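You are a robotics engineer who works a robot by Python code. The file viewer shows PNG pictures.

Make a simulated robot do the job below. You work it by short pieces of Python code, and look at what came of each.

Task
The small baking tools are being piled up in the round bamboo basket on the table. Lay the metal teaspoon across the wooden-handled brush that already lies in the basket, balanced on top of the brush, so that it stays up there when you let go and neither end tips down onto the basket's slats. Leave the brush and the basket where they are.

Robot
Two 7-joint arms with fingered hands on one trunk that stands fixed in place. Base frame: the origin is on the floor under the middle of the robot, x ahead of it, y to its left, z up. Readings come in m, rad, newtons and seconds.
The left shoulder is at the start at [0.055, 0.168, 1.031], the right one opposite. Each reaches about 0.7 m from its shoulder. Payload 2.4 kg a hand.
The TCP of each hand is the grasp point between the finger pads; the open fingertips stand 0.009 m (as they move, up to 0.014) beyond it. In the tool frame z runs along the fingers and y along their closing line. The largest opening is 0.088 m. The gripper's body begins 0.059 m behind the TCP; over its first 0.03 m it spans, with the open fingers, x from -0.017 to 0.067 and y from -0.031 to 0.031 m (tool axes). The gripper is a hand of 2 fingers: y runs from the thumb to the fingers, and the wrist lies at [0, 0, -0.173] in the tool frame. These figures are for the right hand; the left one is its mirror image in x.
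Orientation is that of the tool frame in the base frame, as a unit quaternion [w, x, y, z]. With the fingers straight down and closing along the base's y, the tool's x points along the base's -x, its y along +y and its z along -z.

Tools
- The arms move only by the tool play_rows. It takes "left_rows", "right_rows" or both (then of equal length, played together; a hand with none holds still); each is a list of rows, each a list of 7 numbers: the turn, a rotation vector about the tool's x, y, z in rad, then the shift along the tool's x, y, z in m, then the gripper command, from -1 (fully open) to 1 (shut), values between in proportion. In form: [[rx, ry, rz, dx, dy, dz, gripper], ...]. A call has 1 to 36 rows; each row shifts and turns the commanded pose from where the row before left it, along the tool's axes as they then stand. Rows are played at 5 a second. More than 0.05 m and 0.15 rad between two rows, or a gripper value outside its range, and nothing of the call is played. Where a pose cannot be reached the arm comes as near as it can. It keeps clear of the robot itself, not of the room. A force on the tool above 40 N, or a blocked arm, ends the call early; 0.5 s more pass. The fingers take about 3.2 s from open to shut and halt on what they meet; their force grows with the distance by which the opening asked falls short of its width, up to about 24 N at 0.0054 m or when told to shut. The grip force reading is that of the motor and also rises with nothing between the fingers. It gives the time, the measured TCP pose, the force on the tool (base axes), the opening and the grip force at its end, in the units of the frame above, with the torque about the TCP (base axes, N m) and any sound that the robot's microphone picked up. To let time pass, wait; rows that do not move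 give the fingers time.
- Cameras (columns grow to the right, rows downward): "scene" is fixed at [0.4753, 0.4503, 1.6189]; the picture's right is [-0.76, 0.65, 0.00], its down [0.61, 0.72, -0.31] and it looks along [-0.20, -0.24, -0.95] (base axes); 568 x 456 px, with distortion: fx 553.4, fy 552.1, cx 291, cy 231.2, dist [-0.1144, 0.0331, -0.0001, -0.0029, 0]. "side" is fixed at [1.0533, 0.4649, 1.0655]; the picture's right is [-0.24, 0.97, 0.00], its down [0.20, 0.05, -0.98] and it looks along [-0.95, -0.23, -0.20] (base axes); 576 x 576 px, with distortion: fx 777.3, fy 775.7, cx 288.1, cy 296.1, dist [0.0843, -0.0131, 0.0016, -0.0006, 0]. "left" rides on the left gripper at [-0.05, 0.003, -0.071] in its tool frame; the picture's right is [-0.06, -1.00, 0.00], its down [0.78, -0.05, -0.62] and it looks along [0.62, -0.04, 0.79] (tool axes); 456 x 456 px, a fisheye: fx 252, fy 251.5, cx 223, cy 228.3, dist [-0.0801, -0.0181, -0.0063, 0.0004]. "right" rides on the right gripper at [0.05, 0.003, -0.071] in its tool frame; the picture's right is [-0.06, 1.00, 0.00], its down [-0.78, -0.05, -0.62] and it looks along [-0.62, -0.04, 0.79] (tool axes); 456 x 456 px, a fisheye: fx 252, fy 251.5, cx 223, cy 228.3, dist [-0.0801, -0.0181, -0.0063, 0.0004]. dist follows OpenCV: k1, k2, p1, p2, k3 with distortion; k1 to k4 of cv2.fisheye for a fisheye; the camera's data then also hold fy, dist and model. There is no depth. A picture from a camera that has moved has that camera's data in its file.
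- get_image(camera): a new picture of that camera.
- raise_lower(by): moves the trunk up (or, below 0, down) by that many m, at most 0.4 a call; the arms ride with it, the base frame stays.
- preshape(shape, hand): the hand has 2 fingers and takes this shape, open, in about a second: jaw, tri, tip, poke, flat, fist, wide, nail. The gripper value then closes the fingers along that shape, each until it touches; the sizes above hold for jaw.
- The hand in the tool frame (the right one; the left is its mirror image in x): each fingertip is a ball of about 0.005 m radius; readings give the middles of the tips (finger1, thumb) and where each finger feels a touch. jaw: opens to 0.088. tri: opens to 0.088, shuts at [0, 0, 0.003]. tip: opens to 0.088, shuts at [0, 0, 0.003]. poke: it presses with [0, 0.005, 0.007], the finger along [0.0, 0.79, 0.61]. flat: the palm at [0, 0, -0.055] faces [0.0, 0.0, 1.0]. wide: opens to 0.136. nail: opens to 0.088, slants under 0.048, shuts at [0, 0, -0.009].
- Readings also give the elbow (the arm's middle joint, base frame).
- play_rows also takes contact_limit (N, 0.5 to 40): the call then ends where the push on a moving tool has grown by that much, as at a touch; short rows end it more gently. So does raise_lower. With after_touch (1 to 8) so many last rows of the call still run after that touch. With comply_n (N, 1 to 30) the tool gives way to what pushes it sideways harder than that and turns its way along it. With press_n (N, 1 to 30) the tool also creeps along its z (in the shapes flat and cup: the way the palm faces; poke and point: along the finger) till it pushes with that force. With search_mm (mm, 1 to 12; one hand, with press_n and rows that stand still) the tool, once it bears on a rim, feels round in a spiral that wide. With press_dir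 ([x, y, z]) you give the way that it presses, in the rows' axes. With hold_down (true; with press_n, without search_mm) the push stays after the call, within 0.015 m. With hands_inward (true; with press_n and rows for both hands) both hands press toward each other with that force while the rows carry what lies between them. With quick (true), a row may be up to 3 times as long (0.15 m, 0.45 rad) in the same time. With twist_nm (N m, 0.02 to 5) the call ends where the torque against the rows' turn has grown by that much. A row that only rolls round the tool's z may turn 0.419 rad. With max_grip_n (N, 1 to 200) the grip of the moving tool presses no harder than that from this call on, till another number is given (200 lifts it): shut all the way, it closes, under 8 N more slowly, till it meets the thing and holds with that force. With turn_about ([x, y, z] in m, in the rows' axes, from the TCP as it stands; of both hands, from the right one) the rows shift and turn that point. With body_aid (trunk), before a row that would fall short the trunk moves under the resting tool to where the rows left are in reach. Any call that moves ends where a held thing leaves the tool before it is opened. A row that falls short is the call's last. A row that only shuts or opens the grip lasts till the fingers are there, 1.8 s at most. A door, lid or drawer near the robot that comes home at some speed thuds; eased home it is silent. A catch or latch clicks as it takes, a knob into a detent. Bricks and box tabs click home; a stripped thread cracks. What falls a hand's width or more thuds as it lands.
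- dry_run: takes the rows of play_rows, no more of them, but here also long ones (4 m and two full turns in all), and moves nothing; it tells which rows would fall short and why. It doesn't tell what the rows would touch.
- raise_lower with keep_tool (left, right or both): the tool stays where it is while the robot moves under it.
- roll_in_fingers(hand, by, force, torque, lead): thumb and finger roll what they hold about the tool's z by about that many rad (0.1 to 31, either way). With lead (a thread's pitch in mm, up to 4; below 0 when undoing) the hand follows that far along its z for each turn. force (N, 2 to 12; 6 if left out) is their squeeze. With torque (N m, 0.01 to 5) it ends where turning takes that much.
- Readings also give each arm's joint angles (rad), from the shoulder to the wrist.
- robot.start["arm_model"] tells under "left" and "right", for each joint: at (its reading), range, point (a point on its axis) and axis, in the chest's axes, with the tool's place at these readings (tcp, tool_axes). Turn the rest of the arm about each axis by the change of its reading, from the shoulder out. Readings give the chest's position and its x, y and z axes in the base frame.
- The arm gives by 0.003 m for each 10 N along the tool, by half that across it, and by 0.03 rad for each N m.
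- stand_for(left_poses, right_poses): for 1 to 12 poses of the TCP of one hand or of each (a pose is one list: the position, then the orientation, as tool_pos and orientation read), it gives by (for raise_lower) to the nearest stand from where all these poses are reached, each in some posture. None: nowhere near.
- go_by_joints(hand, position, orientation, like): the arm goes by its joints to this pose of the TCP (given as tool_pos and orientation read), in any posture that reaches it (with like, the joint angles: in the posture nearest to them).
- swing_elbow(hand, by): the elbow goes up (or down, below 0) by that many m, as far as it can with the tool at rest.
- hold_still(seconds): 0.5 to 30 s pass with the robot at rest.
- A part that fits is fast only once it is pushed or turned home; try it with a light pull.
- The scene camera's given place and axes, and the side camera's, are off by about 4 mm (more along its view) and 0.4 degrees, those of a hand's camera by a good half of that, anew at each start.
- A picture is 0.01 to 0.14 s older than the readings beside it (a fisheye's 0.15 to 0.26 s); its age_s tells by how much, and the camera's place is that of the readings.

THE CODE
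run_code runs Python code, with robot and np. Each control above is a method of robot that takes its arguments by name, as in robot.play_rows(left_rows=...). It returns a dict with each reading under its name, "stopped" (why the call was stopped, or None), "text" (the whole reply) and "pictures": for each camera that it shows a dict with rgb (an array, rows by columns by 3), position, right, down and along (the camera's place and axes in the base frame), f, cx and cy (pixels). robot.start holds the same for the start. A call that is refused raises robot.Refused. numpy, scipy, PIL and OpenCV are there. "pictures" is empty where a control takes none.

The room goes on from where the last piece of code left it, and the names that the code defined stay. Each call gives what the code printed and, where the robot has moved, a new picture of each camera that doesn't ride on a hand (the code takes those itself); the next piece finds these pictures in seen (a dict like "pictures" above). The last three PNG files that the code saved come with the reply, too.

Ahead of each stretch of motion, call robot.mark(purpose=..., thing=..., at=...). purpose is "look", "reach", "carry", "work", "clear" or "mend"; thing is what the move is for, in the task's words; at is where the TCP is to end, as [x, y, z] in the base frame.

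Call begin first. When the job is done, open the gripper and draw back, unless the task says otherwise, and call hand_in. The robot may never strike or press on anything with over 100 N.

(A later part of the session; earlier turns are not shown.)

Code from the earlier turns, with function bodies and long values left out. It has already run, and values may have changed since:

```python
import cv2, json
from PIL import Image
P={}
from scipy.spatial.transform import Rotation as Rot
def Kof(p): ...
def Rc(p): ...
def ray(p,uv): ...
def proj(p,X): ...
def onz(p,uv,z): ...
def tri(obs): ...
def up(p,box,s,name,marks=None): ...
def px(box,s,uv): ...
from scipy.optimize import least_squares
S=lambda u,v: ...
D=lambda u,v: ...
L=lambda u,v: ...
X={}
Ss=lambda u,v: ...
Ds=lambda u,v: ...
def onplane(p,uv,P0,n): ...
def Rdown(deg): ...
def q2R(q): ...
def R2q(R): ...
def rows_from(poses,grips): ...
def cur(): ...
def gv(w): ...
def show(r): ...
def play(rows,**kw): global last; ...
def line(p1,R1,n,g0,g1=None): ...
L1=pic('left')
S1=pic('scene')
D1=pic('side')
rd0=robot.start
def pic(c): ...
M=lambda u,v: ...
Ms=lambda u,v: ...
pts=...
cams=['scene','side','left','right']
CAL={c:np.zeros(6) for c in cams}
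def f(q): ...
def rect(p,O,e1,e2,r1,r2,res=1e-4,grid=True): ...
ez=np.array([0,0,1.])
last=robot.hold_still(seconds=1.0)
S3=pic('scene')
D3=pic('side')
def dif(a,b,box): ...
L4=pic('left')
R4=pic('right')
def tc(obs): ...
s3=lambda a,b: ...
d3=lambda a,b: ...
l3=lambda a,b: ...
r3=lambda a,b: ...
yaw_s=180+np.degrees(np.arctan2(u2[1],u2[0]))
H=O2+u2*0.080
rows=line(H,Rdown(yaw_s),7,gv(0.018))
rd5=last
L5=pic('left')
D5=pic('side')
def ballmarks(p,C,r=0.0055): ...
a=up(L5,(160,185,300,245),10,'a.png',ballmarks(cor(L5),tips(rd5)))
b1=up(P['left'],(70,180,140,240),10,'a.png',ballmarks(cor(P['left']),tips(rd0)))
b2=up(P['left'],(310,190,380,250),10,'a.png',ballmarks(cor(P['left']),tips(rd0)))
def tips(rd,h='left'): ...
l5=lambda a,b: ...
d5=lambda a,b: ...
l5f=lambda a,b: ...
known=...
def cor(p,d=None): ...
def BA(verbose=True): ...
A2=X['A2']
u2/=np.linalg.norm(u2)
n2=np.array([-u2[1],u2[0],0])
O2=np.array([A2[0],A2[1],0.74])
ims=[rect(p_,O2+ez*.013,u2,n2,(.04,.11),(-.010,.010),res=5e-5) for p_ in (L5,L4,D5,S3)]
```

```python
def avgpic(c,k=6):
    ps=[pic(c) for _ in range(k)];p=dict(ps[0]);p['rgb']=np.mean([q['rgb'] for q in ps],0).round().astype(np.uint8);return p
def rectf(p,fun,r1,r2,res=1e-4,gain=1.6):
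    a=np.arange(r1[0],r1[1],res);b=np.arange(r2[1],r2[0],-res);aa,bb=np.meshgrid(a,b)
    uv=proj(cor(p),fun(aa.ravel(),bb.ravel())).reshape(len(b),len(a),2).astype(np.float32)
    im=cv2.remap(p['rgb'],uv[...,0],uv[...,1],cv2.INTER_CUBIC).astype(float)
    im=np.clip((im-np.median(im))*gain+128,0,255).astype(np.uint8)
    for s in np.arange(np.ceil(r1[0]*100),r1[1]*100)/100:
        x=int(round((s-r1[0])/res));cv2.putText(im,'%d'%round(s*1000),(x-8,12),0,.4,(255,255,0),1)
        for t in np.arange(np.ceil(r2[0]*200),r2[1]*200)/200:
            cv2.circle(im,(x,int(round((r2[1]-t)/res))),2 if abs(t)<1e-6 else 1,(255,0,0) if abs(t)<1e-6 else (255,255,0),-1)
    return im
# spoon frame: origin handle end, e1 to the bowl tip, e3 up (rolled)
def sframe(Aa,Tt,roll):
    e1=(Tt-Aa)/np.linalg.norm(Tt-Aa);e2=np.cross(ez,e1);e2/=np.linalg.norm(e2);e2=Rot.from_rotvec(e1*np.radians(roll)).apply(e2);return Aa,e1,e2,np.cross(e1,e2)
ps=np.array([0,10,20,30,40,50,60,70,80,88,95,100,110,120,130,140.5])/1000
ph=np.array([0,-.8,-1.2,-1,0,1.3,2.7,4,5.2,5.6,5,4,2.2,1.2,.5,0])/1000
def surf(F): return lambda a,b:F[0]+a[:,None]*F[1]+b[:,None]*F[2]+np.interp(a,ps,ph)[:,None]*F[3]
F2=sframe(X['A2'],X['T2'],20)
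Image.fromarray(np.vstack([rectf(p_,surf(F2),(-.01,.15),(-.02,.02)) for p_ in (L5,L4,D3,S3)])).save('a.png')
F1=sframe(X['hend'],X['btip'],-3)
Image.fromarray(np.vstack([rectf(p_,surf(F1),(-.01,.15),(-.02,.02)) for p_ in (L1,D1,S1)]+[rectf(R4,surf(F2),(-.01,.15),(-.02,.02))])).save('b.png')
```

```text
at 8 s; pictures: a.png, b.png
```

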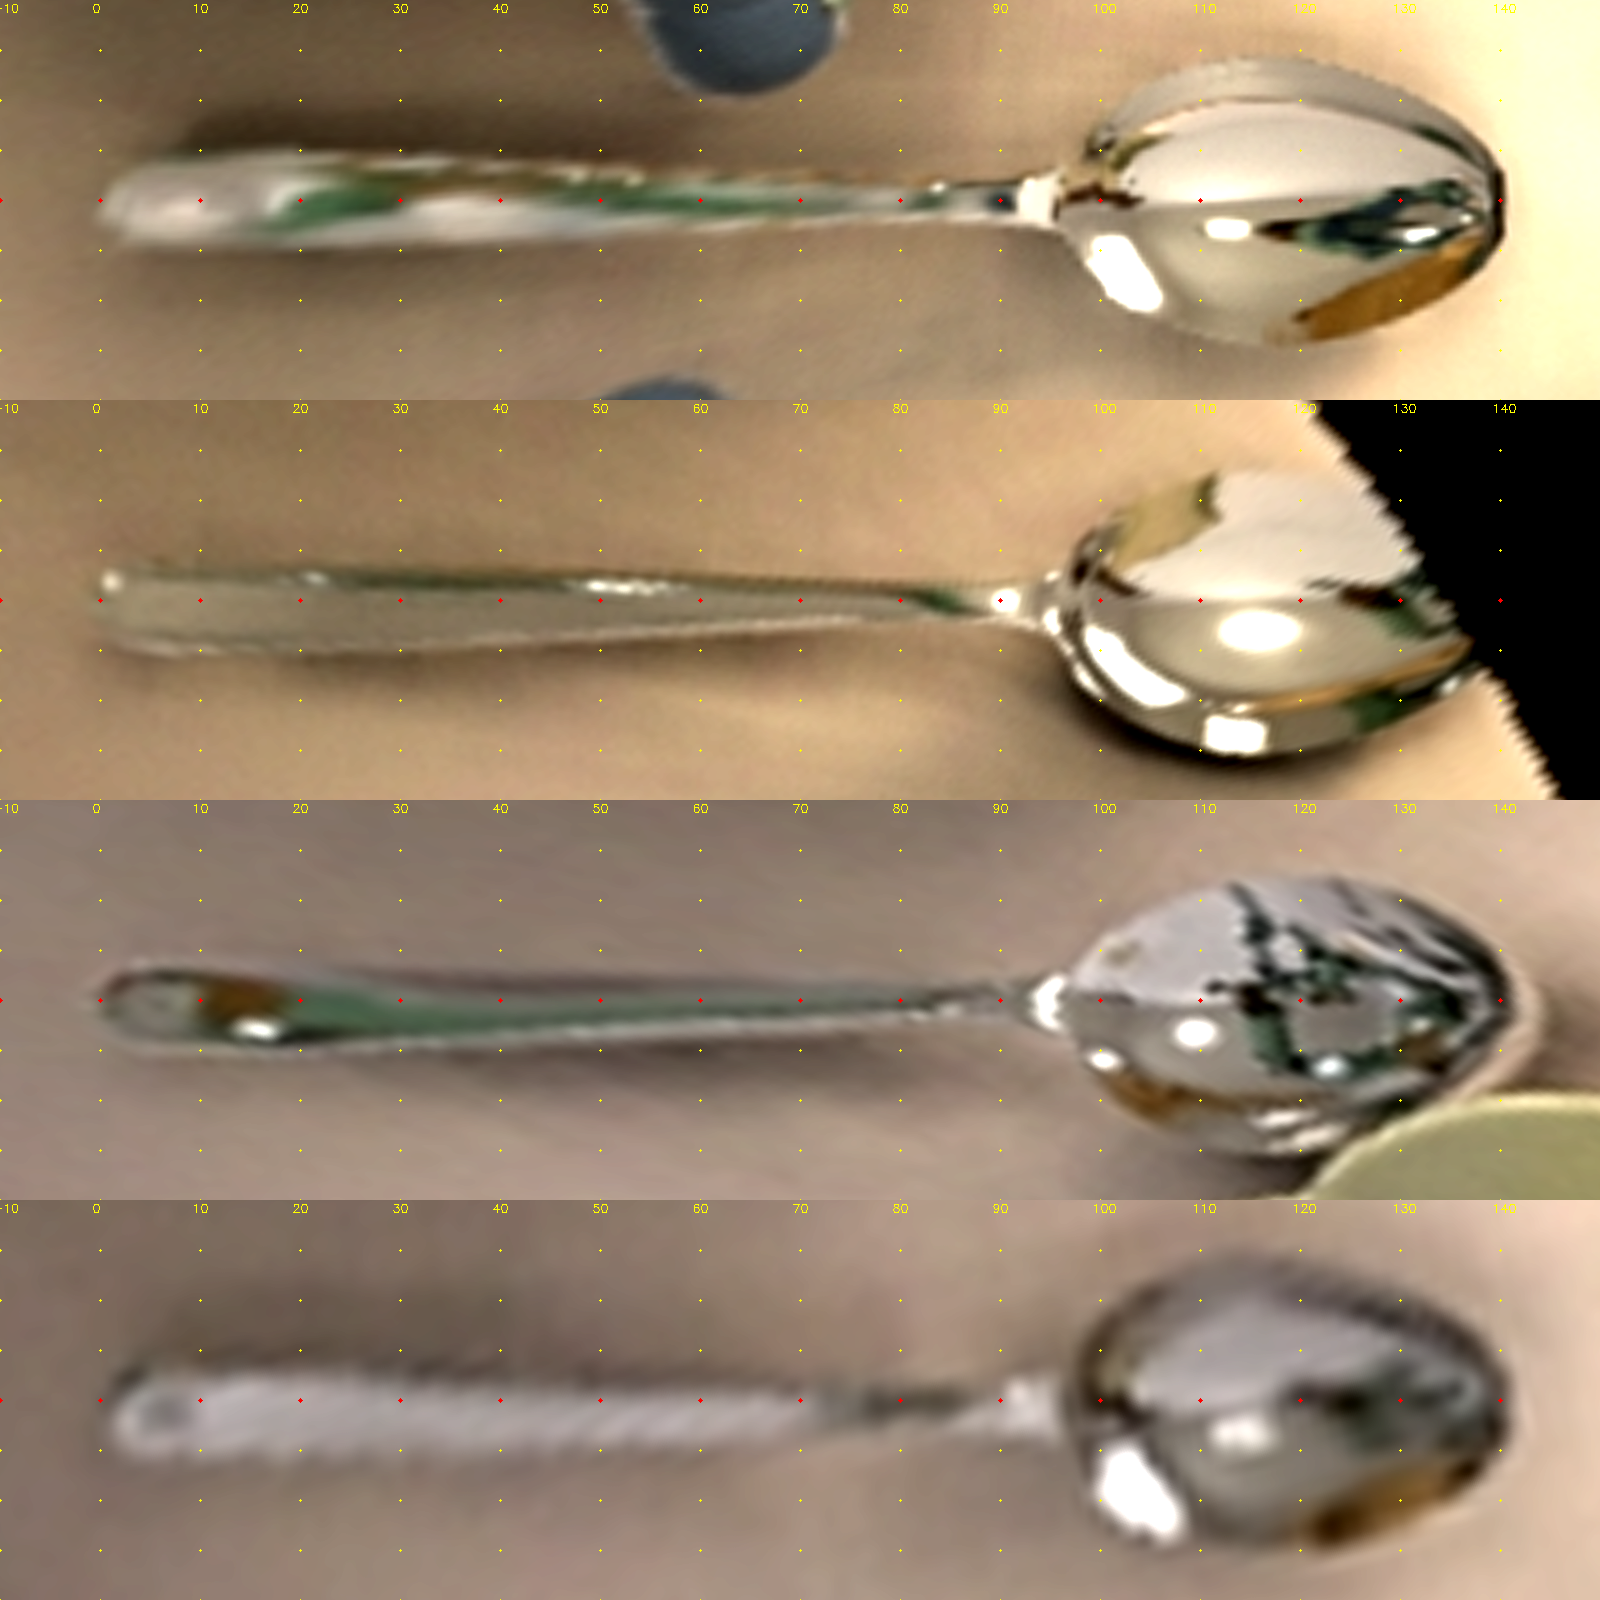

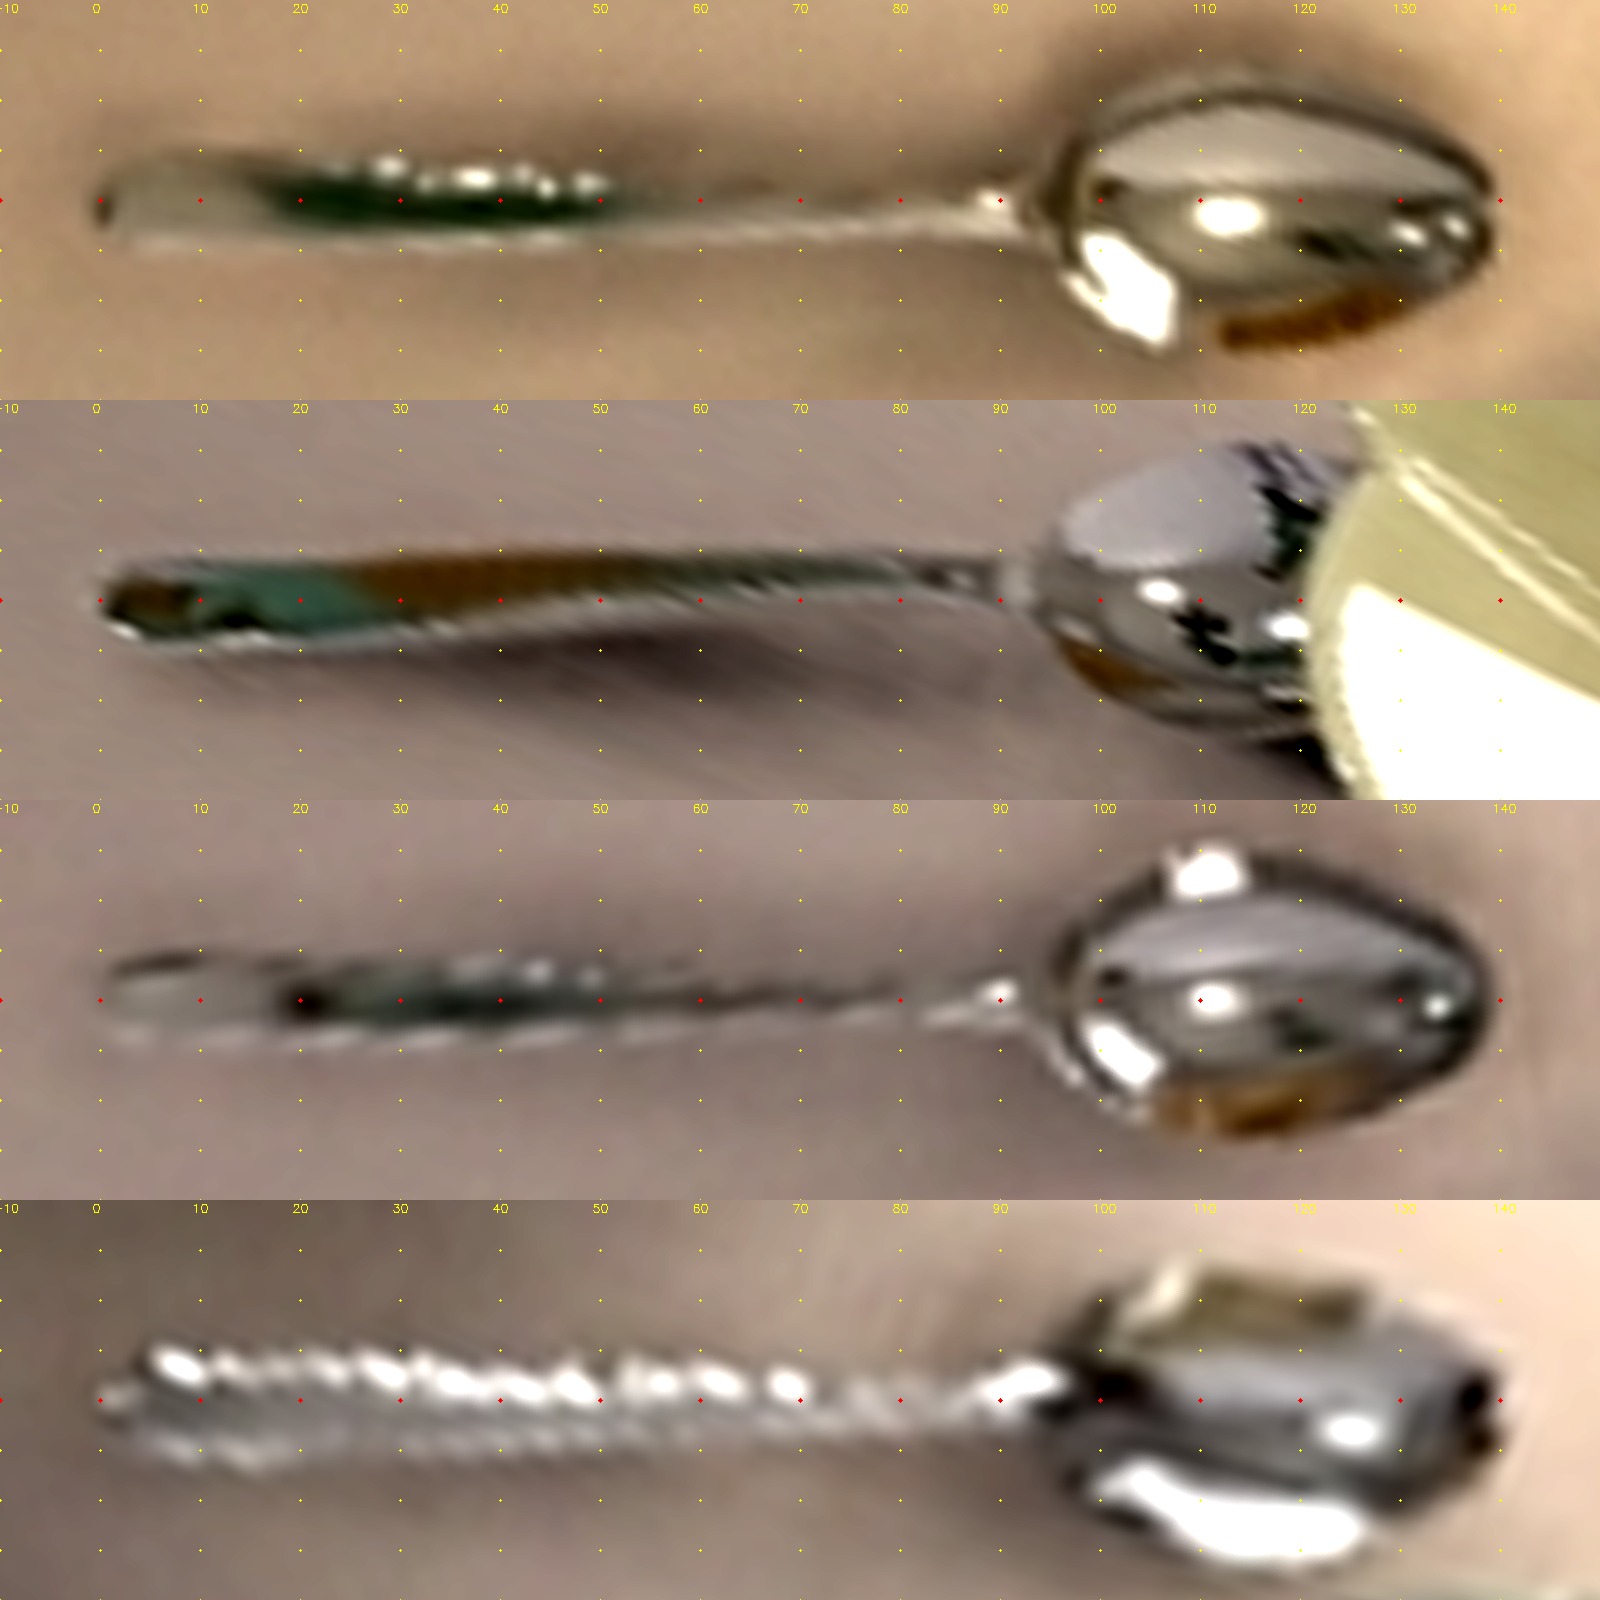

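```python
sg=0.080
Gc=surf(F2)(np.array([sg]),np.array([0.]))[0];print(Gc)
yaw_s=180+np.degrees(np.arctan2(u2[1],u2[0]))
Rg=Rot.from_rotvec(u2*np.radians(19))*Rdown(yaw_s)
print(Rg.as_matrix(),F2[3])
Gp=Gc-Rg.apply([0,0,0.003])+ez*0.0003
rows=line(Gp,Rg,8,gv(0.014));t=robot.dry_run(left_rows=rows)['text'];print(t)
if 'every row is in reach' in t:
    play(rows,contact_limit=4);print(Gp,R2q(Rg))
    rd6=last
    L6=pic('left');D6=pic('side');R6=pic('right')
    up(L6,(130,60,330,310),6,'a.png',proj(cor(L6),np.vstack([tips(rd6),Gc])));up(D6,(265,470,360,555),14,'b.png',proj(cor(D6),np.vstack([tips(rd6),Gc])));
    print(tips(rd6),Rg.inv().apply(tips(rd6)-Gc))
```

```text
[0.4606 0.3406 0.7516]
[[-0.8035 -0.5629 -0.1938]
 [-0.5954  0.7597  0.2616]
 [ 0.      0.3256 -0.9455]] [ 0.1638 -0.3043  0.9384]
every row is in reach
left fingertips at the last pose, as now bent (base frame): [[0.452, 0.351, 0.757], [0.468, 0.33, 0.748]]
stopped None
time_s 9.6
left_tool_pos [0.4596, 0.3395, 0.7561]
left_orientation [-0.046, -0.31, 0.938, 0.147]
left_contact_force [-0.7, 0.3, 0.2]
left_torque [-0.02, -0.01, 0.02]
left_gripper_width 0.0141
left_grip_force 0.1
left_fingertips [[0.0002, 0.0116, 0.0031], [0.0005, -0.0123, 0.0029]]
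left_joint angles [-1.143, 2.552, 0.445, 1.183, -1.068, 1.094, -0.63]
[0.4612 0.3398 0.7547] [np.float64(-0.05174031926020352), np.float64(-0.30918795603951377), np.float64(0.9365693223887734), np.float64(0.1567279539941545)]
[[0.4525 0.3491 0.7567]
 [0.4661 0.3308 0.7496]] [[ 0.0014  0.0127 -0.001 ]
 [ 0.0014 -0.0112 -0.0018]]
at 10 s; pictures: scene, side, a.png, b.png
```

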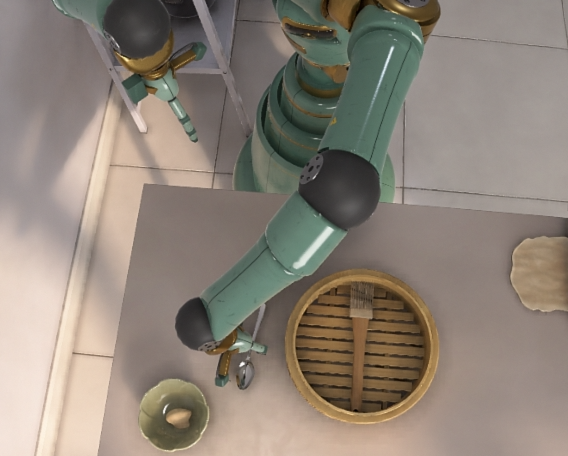

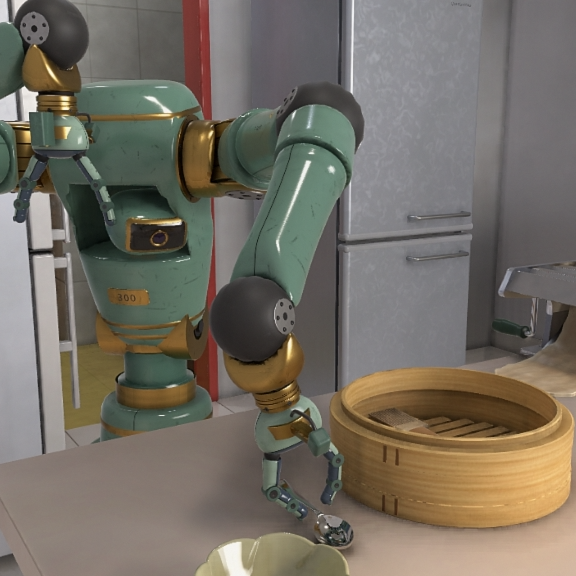

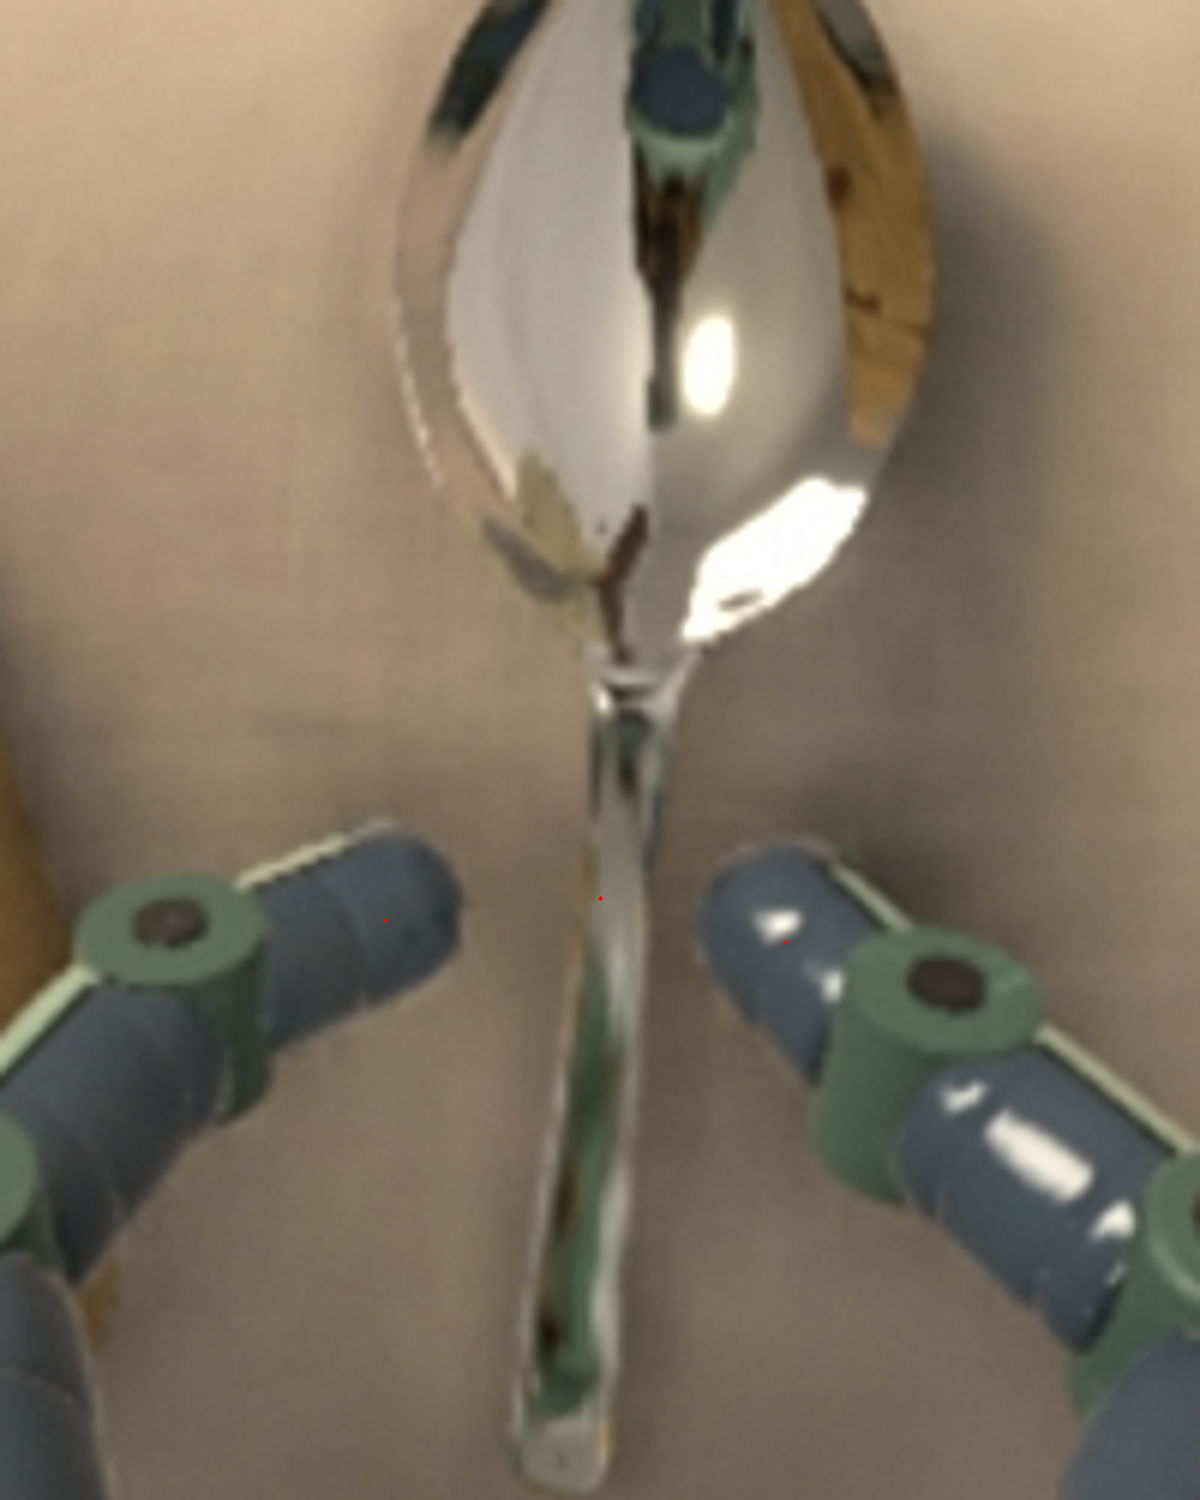

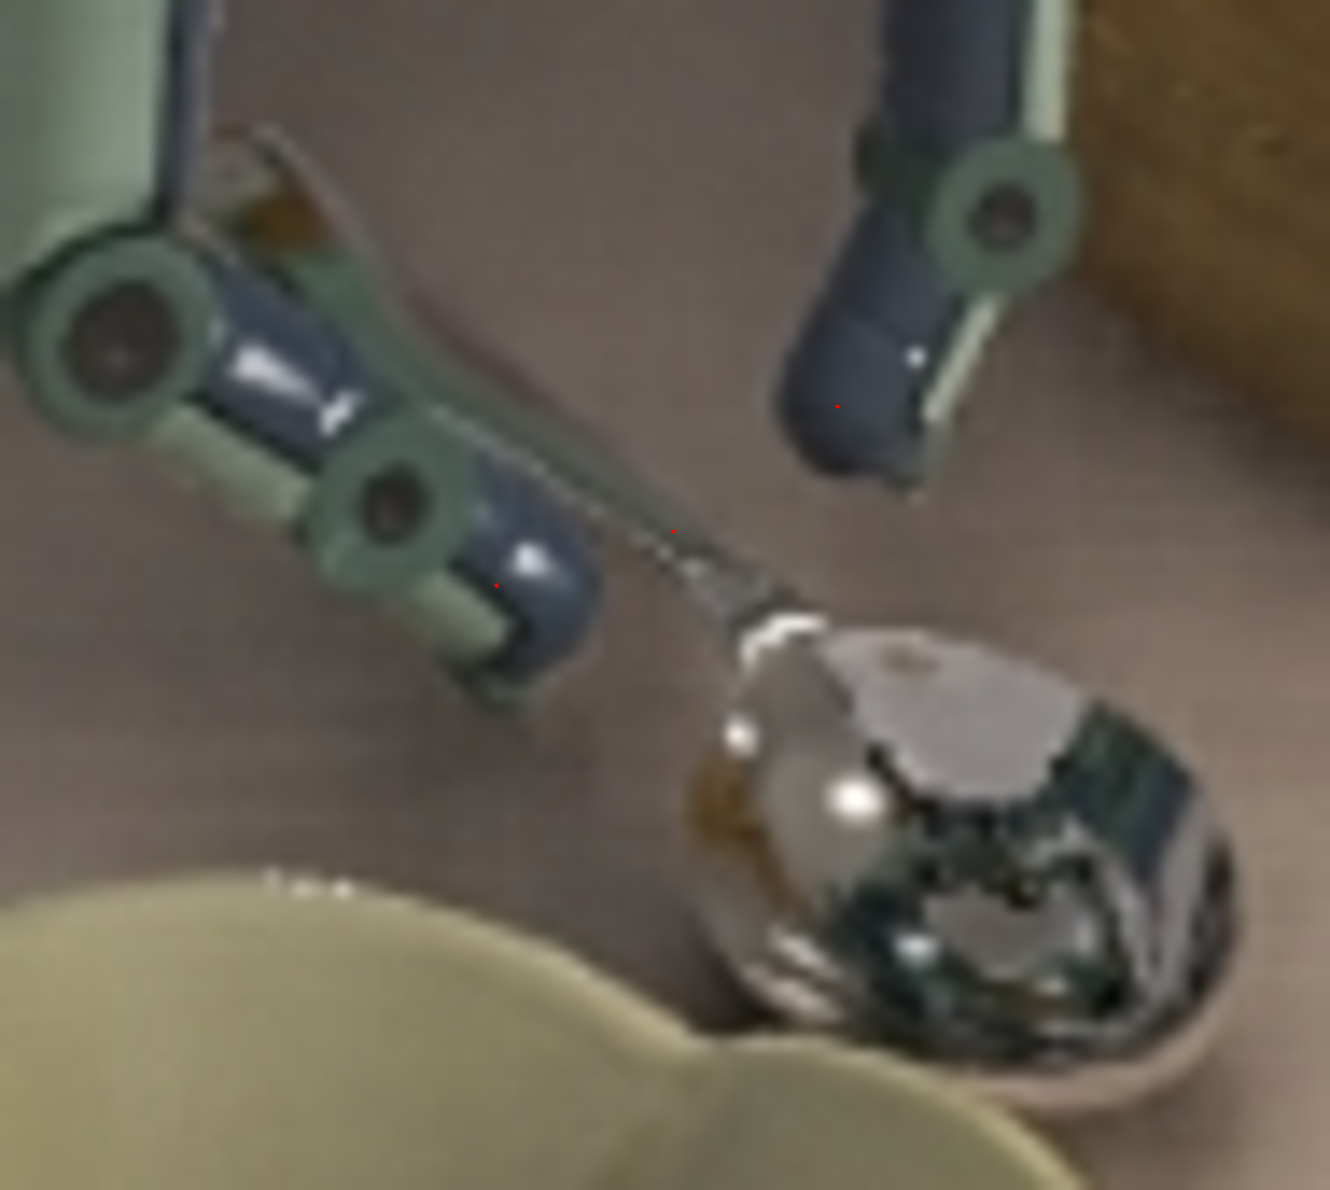

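```python
g=gv(0.014)
play([[0,0,0,-0.0008,-0.0016,0.0011,g],[0,0,0,0,0,0,g]])
rd6=last
L6=pic('left');D6=pic('side');R6=pic('right')
up(L6,(130,20,330,320),5,'a.png',proj(cor(L6),np.vstack([tips(rd6),Gc])));up(D6,(265,470,360,555),14,'b.png',proj(cor(D6),np.vstack([tips(rd6),Gc])));
print(tips(rd6),Rg.inv().apply(tips(rd6)-Gc))
```

```text
stopped None
time_s 10.5
left_tool_pos [0.46, 0.3394, 0.7557]
left_orientation [-0.047, -0.31, 0.938, 0.146]
left_contact_force [-0.2, 0.4, 0.4]
left_torque [0.01, 0.02, 0.0]
left_gripper_width 0.0141
left_grip_force 0.0
left_fingertips [[0.0002, 0.0116, 0.0031], [0.0005, -0.0123, 0.0029]]
left_joint angles [-1.145, 2.553, 0.443, 1.178, -1.063, 1.094, -0.635]
[[0.4529 0.349  0.7563]
 [0.4665 0.3307 0.7492]] [[ 0.0012  0.0123 -0.0007]
 [ 0.0012 -0.0116 -0.0015]]
at 10 s; pictures: scene, side, a.png, b.png
```

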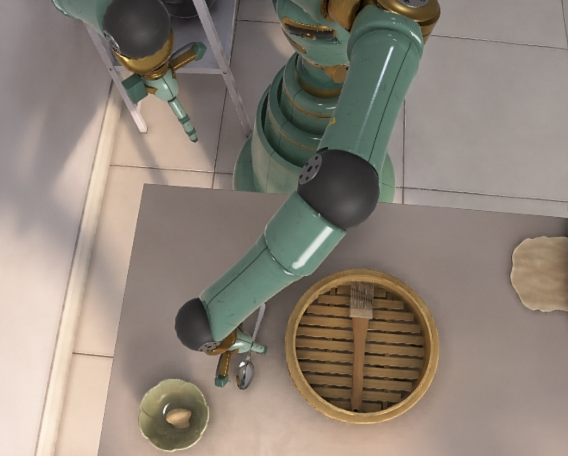

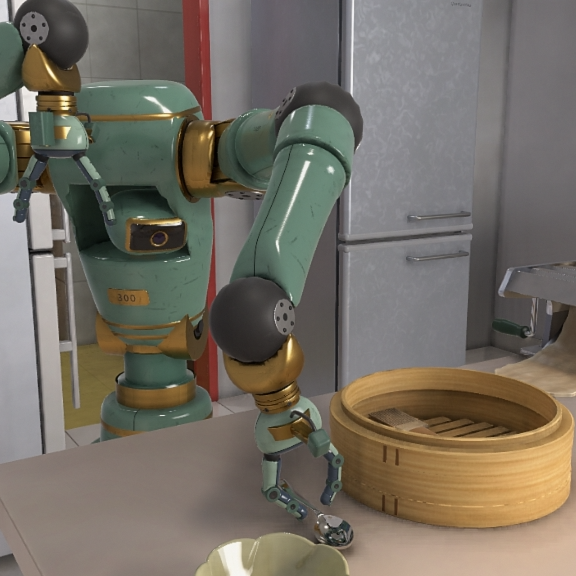

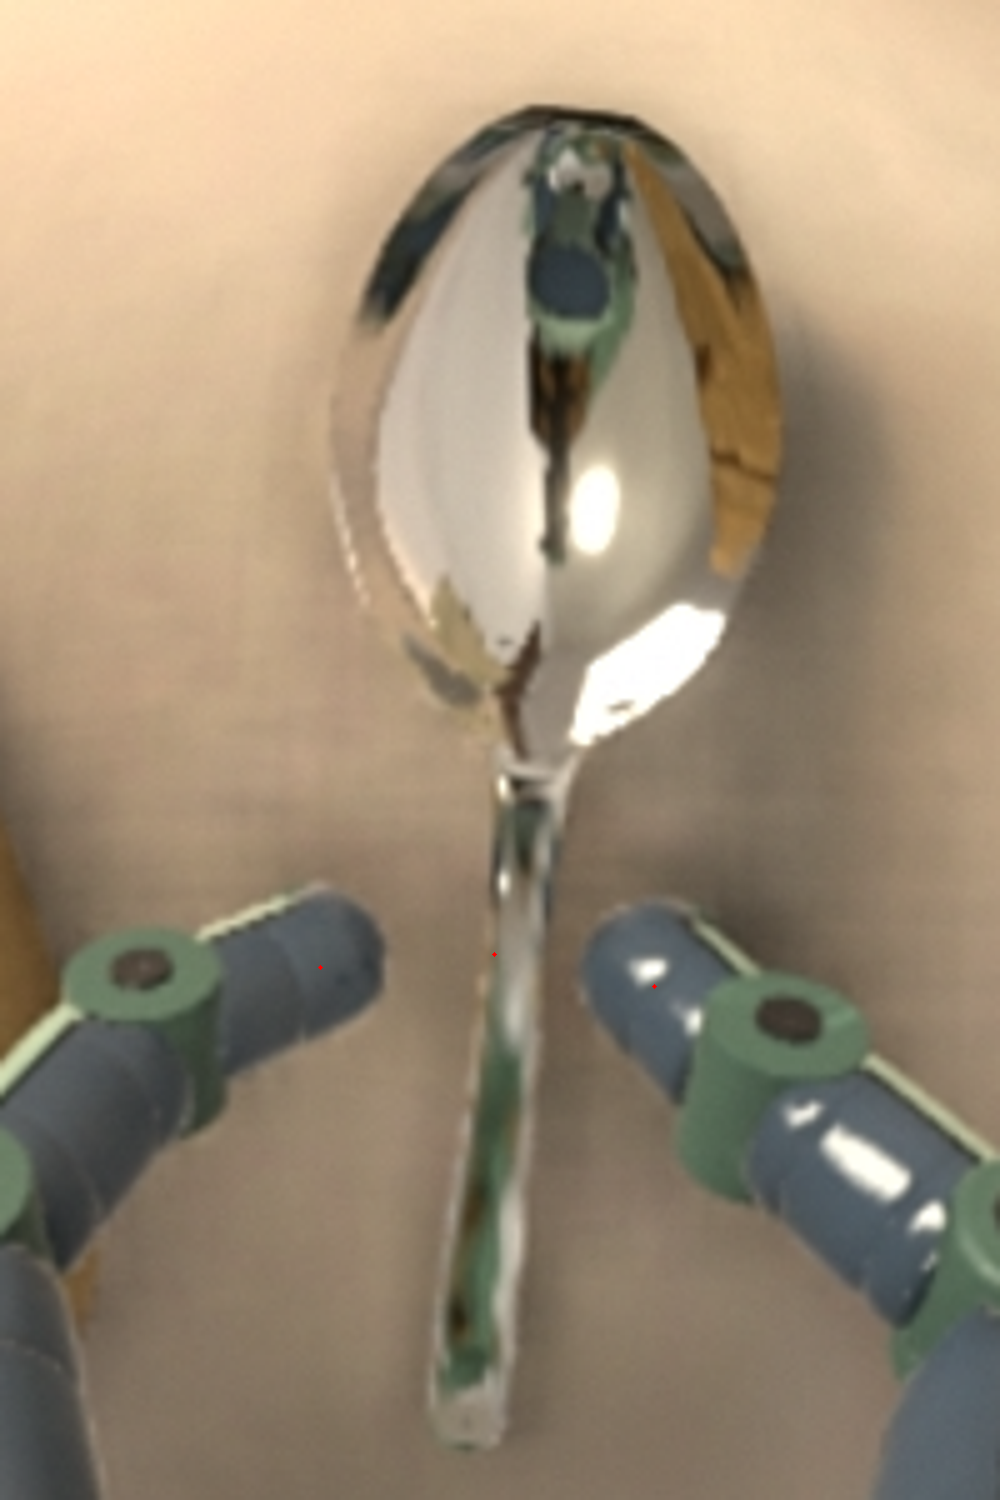

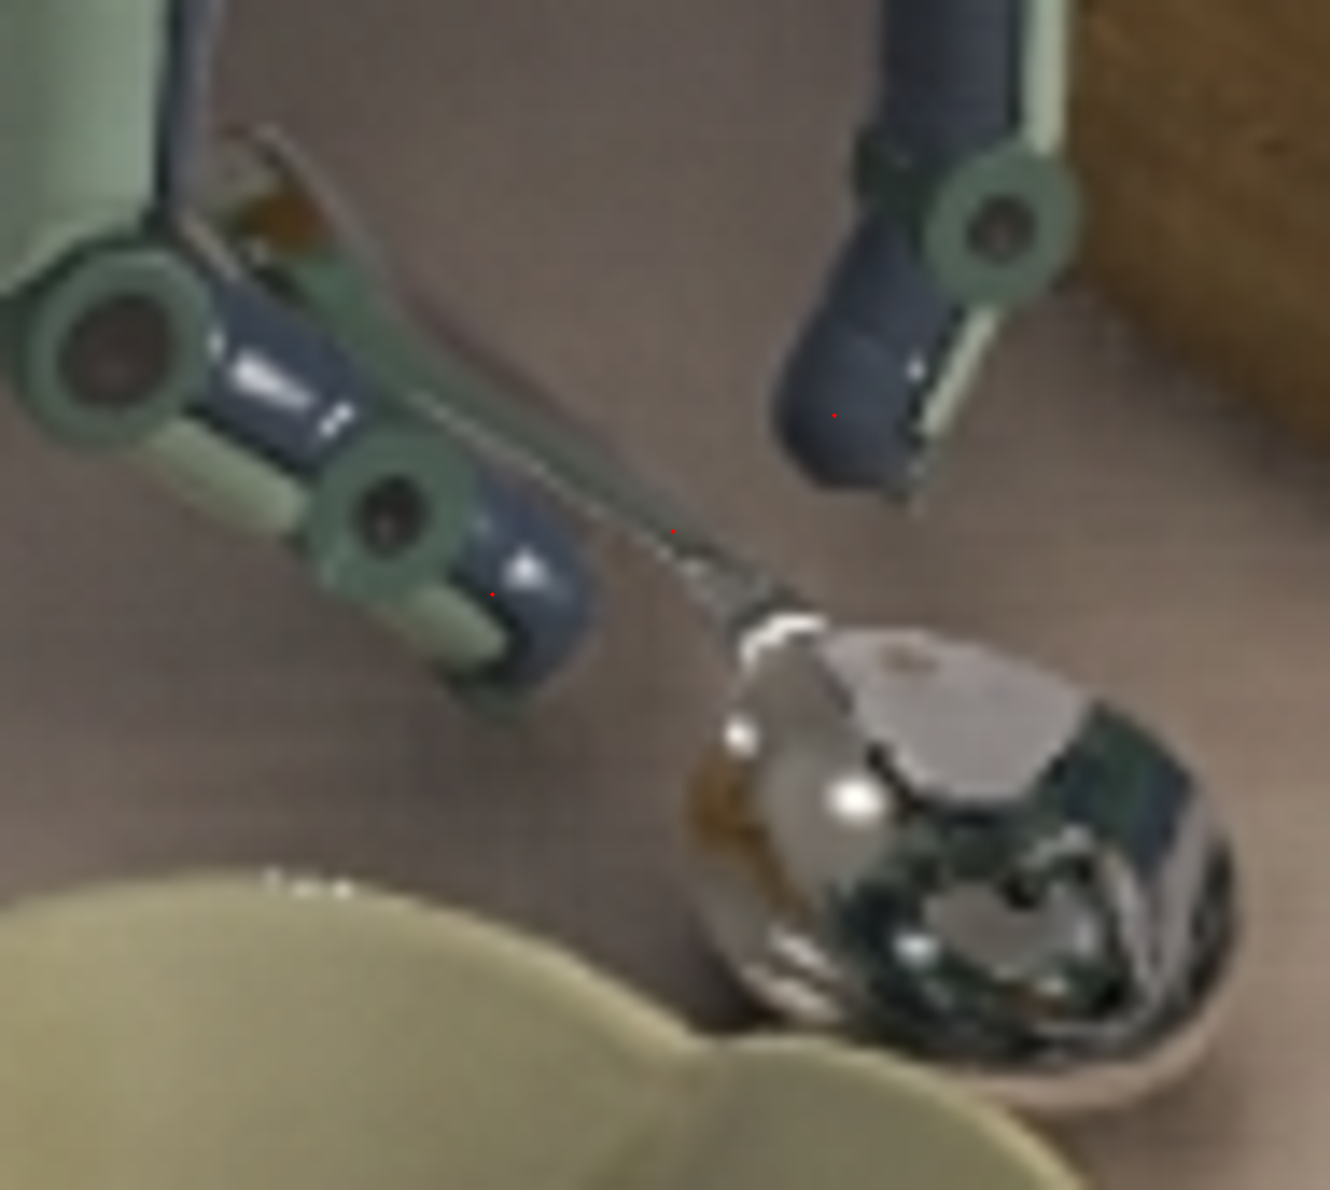

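```python
play([[0,0,0,0,-0.0018,-0.0003,g],[0,0,0,0,0,0,g]])
rd6=last
L6=pic('left');D6=pic('side');R6=pic('right')
up(L6,(130,20,330,320),5,'a.png',proj(cor(L6),np.vstack([tips(rd6),Gc])));up(D6,(265,470,360,555),14,'b.png',proj(cor(D6),np.vstack([tips(rd6),Gc])));
print(tips(rd6),Rg.inv().apply(tips(rd6)-Gc))
```

```text
stopped None
time_s 10.7
left_tool_pos [0.4599, 0.3393, 0.7557]
left_orientation [-0.047, -0.311, 0.938, 0.148]
left_contact_force [-0.4, 0.9, 0.5]
left_torque [0.02, 0.0, 0.03]
left_gripper_width 0.0141
left_grip_force 0.0
left_fingertips [[0.0002, 0.0116, 0.0031], [0.0005, -0.0123, 0.0029]]
left_joint angles [-1.145, 2.553, 0.443, 1.18, -1.063, 1.094, -0.635]
[[0.4527 0.3489 0.7563]
 [0.4664 0.3306 0.7492]] [[ 0.0013  0.0123 -0.0008]
 [ 0.0013 -0.0116 -0.0015]]
at 11 s; pictures: scene, side, a.png, b.png
```

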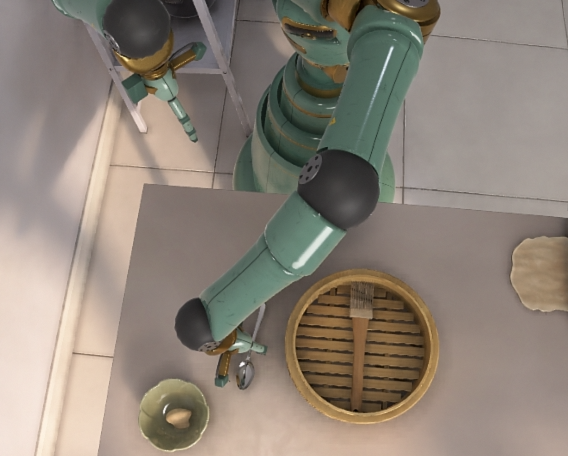

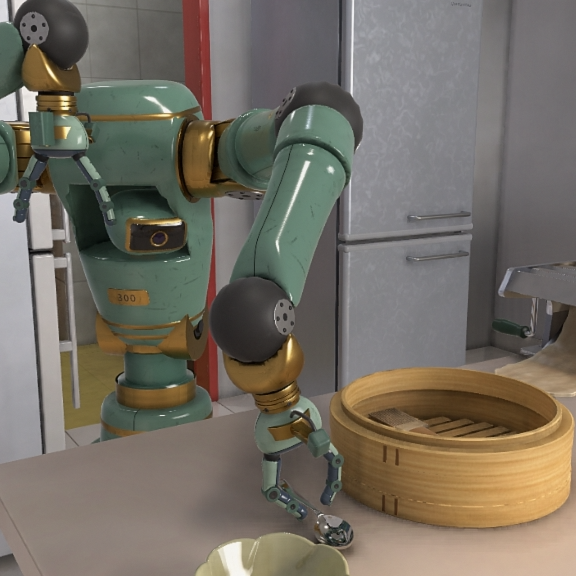

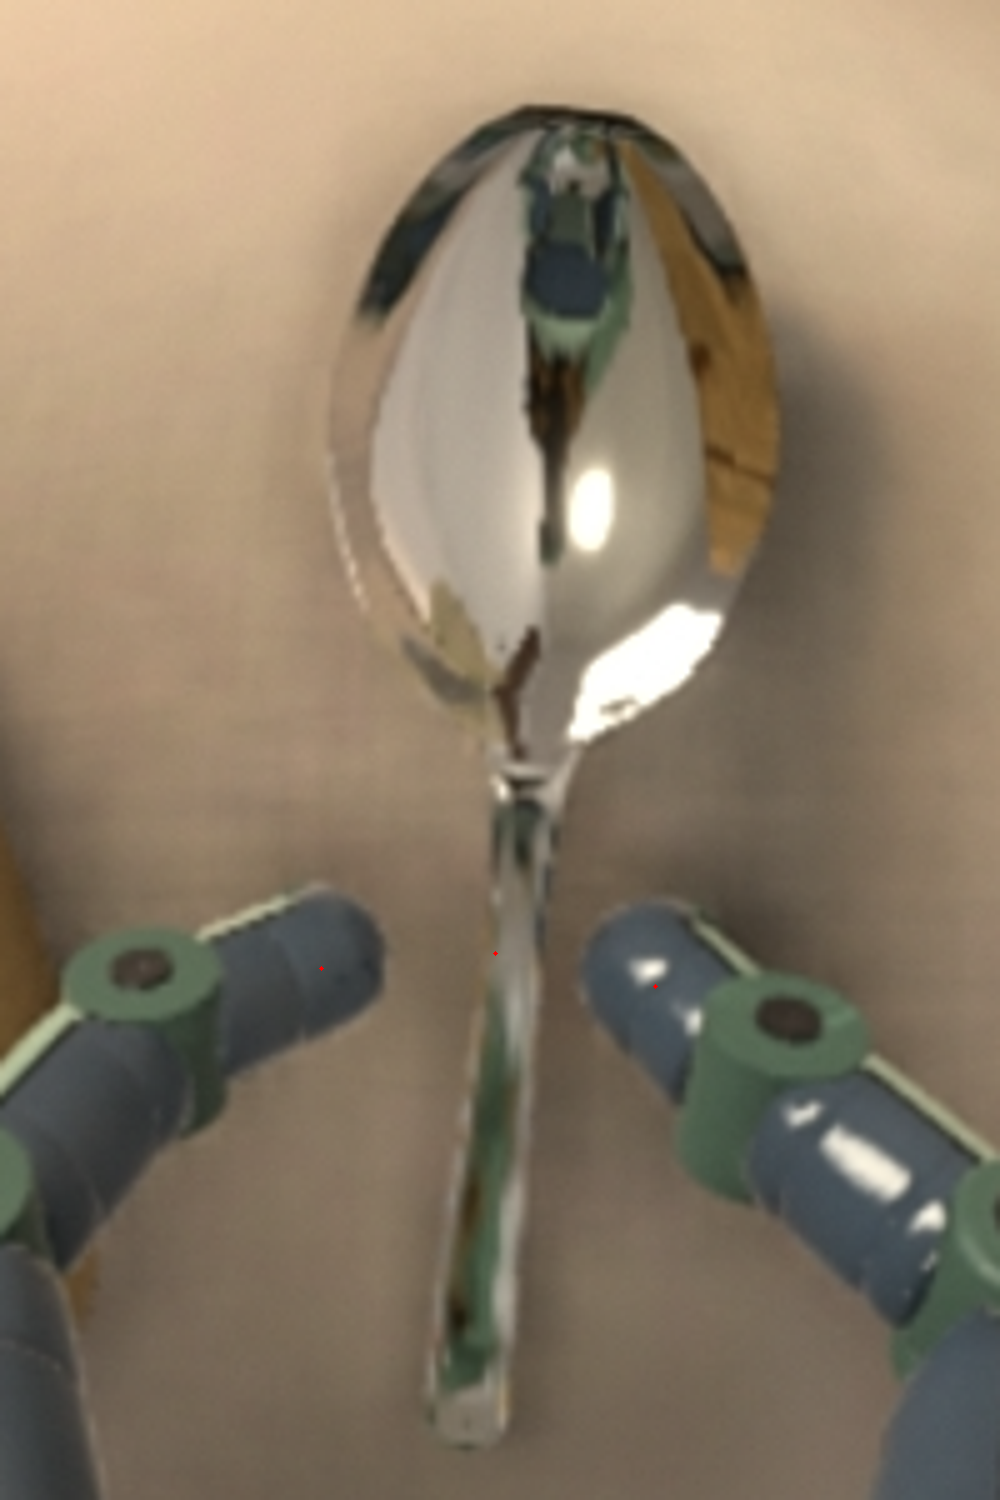

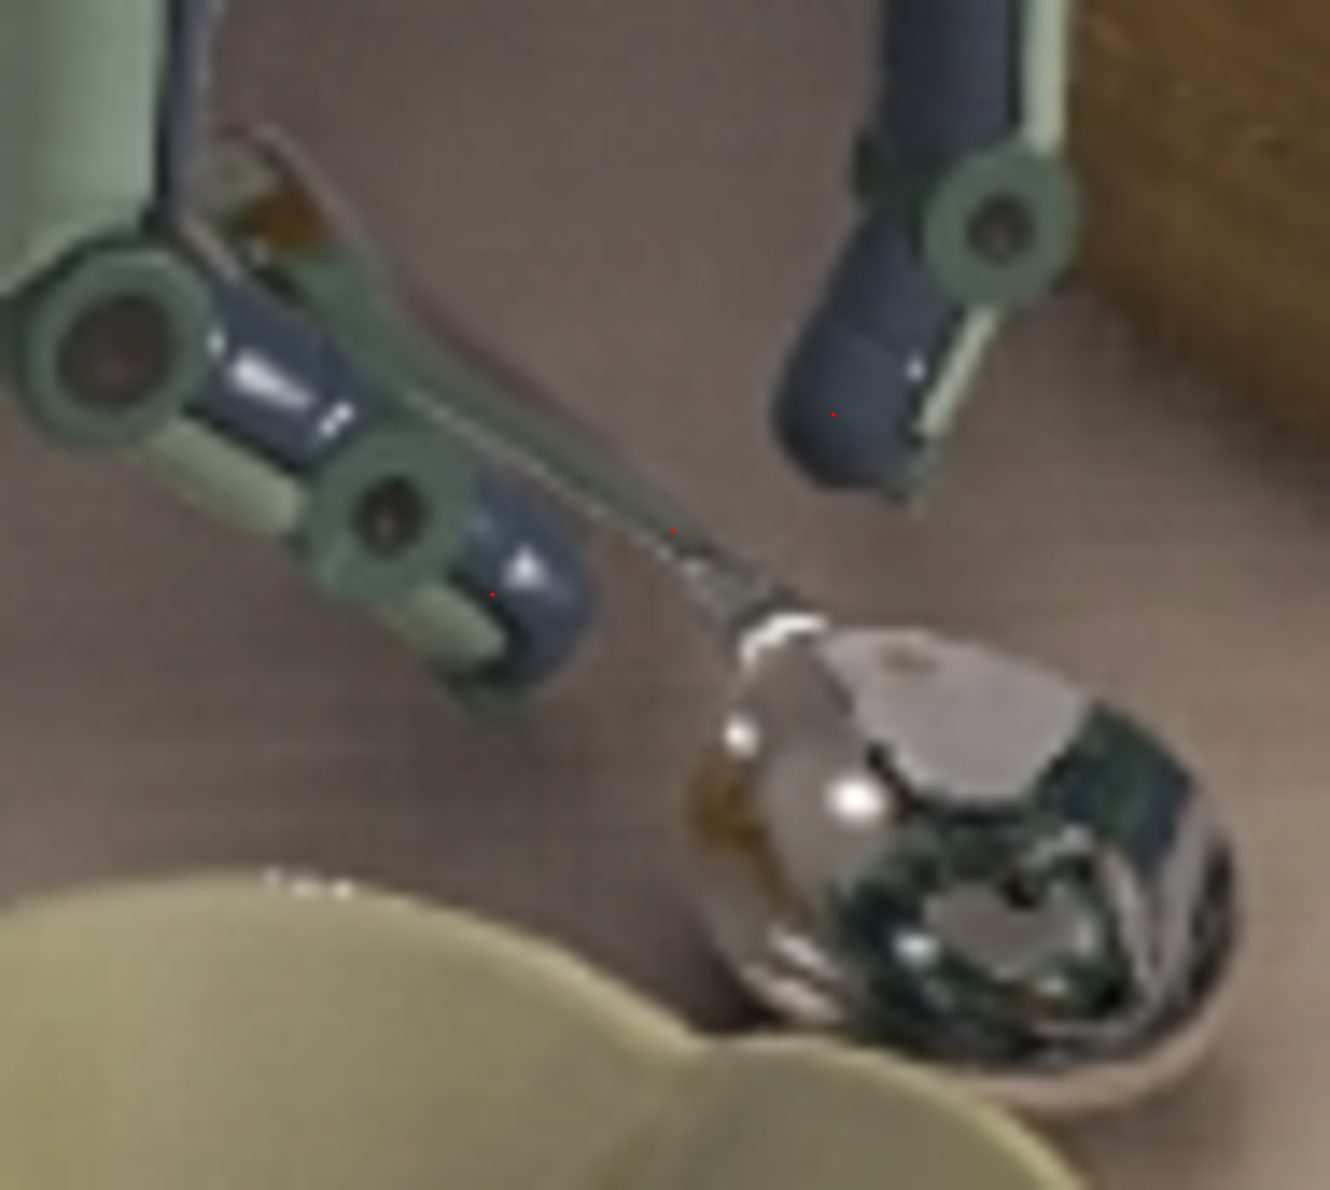

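```python
print(last['text'])
print(robot.dry_run(left_rows=[[0,0,0,0,0,0,g]])['text'])
print(robot.dry_run(left_rows=[[0,0,0,0,-0.02,0,g]])['text'])
r=robot.get_image(camera='left');print(r['text'],r['pictures']['left']['position'],L6['position'])
```

```text
time_s: 10.7
left_tool_pos: [0.4599, 0.3393, 0.7557]
left_orientation: [-0.047, -0.311, 0.938, 0.148]
left_contact_force: [-0.4, 0.9, 0.5]
left_torque: [0.02, 0.0, 0.03]
left_gripper_width: 0.0141
left_grip_force: 0.0
left_shape: jaw
left_fingertips: [[0.0002, 0.0116, 0.0031], [0.0005, -0.0123, 0.0029]]
left_joint angles: [-1.145, 2.553, 0.443, 1.18, -1.063, 1.094, -0.635]
left_elbow: [0.2848, 0.3096, 1.0723]
left hand out of reach, approached as far as the arm can: row 1 (row 1: joint 1, 2 at its end (1 is at the shoulder); short by 0.003 m and 0.0 rad)
right_tool_pos: [0.353, 0.0638, 0.9819]
right_orientation: [-0.002, -0.001, 1.0, -0.001]
right_contact_force: [0.4, 0.8, -0.6]
right_torque: [-0.01, 0.02, -0.02]
right_gripper_width: 0.0881
right_grip_force: 0.0
right_shape: jaw
right_fingertips: [[-0.0004, 0.0483, 0.0043], [-0.0002, -0.0503, 0.0034]]
right_joint angles: [1.738, 0.073, -1.127, 1.651, 1.635, -2.014, 0.024]
right_elbow: [0.3264, -0.1625, 1.0494]
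left joints allow a turn about the tool's z of: [2.269, -3.491]
trunk travel left (down, up): [-0.262, 0.588]
chest position: [0.0392, 0.0008, 1.032]
chest axes: [[0.9896, -0.0002, -0.1435], [0.0, 1.0, -0.0013], [0.1435, 0.0013, 0.9896]]
every row is in reach
left fingertips at the last pose, as now bent (base frame): [[0.452, 0.35, 0.757], [0.465, 0.331, 0.75]]
left hand would fall short: row 1 (row 1: joint 1, 2 at its end (1 is at the shoulder); short by 0.018 m and 0.0 rad; another posture of the arm reaches the last pose; with body_aid the robot looks for a place from which the rows are in reach)
left fingertips at the last pose, as now bent (base frame): [[0.463, 0.334, 0.751], [0.477, 0.316, 0.744]]
taken [0.5119 0.3561 0.8244] [0.5119 0.3561 0.8244]
at 11 s; pictures: scene, side
```

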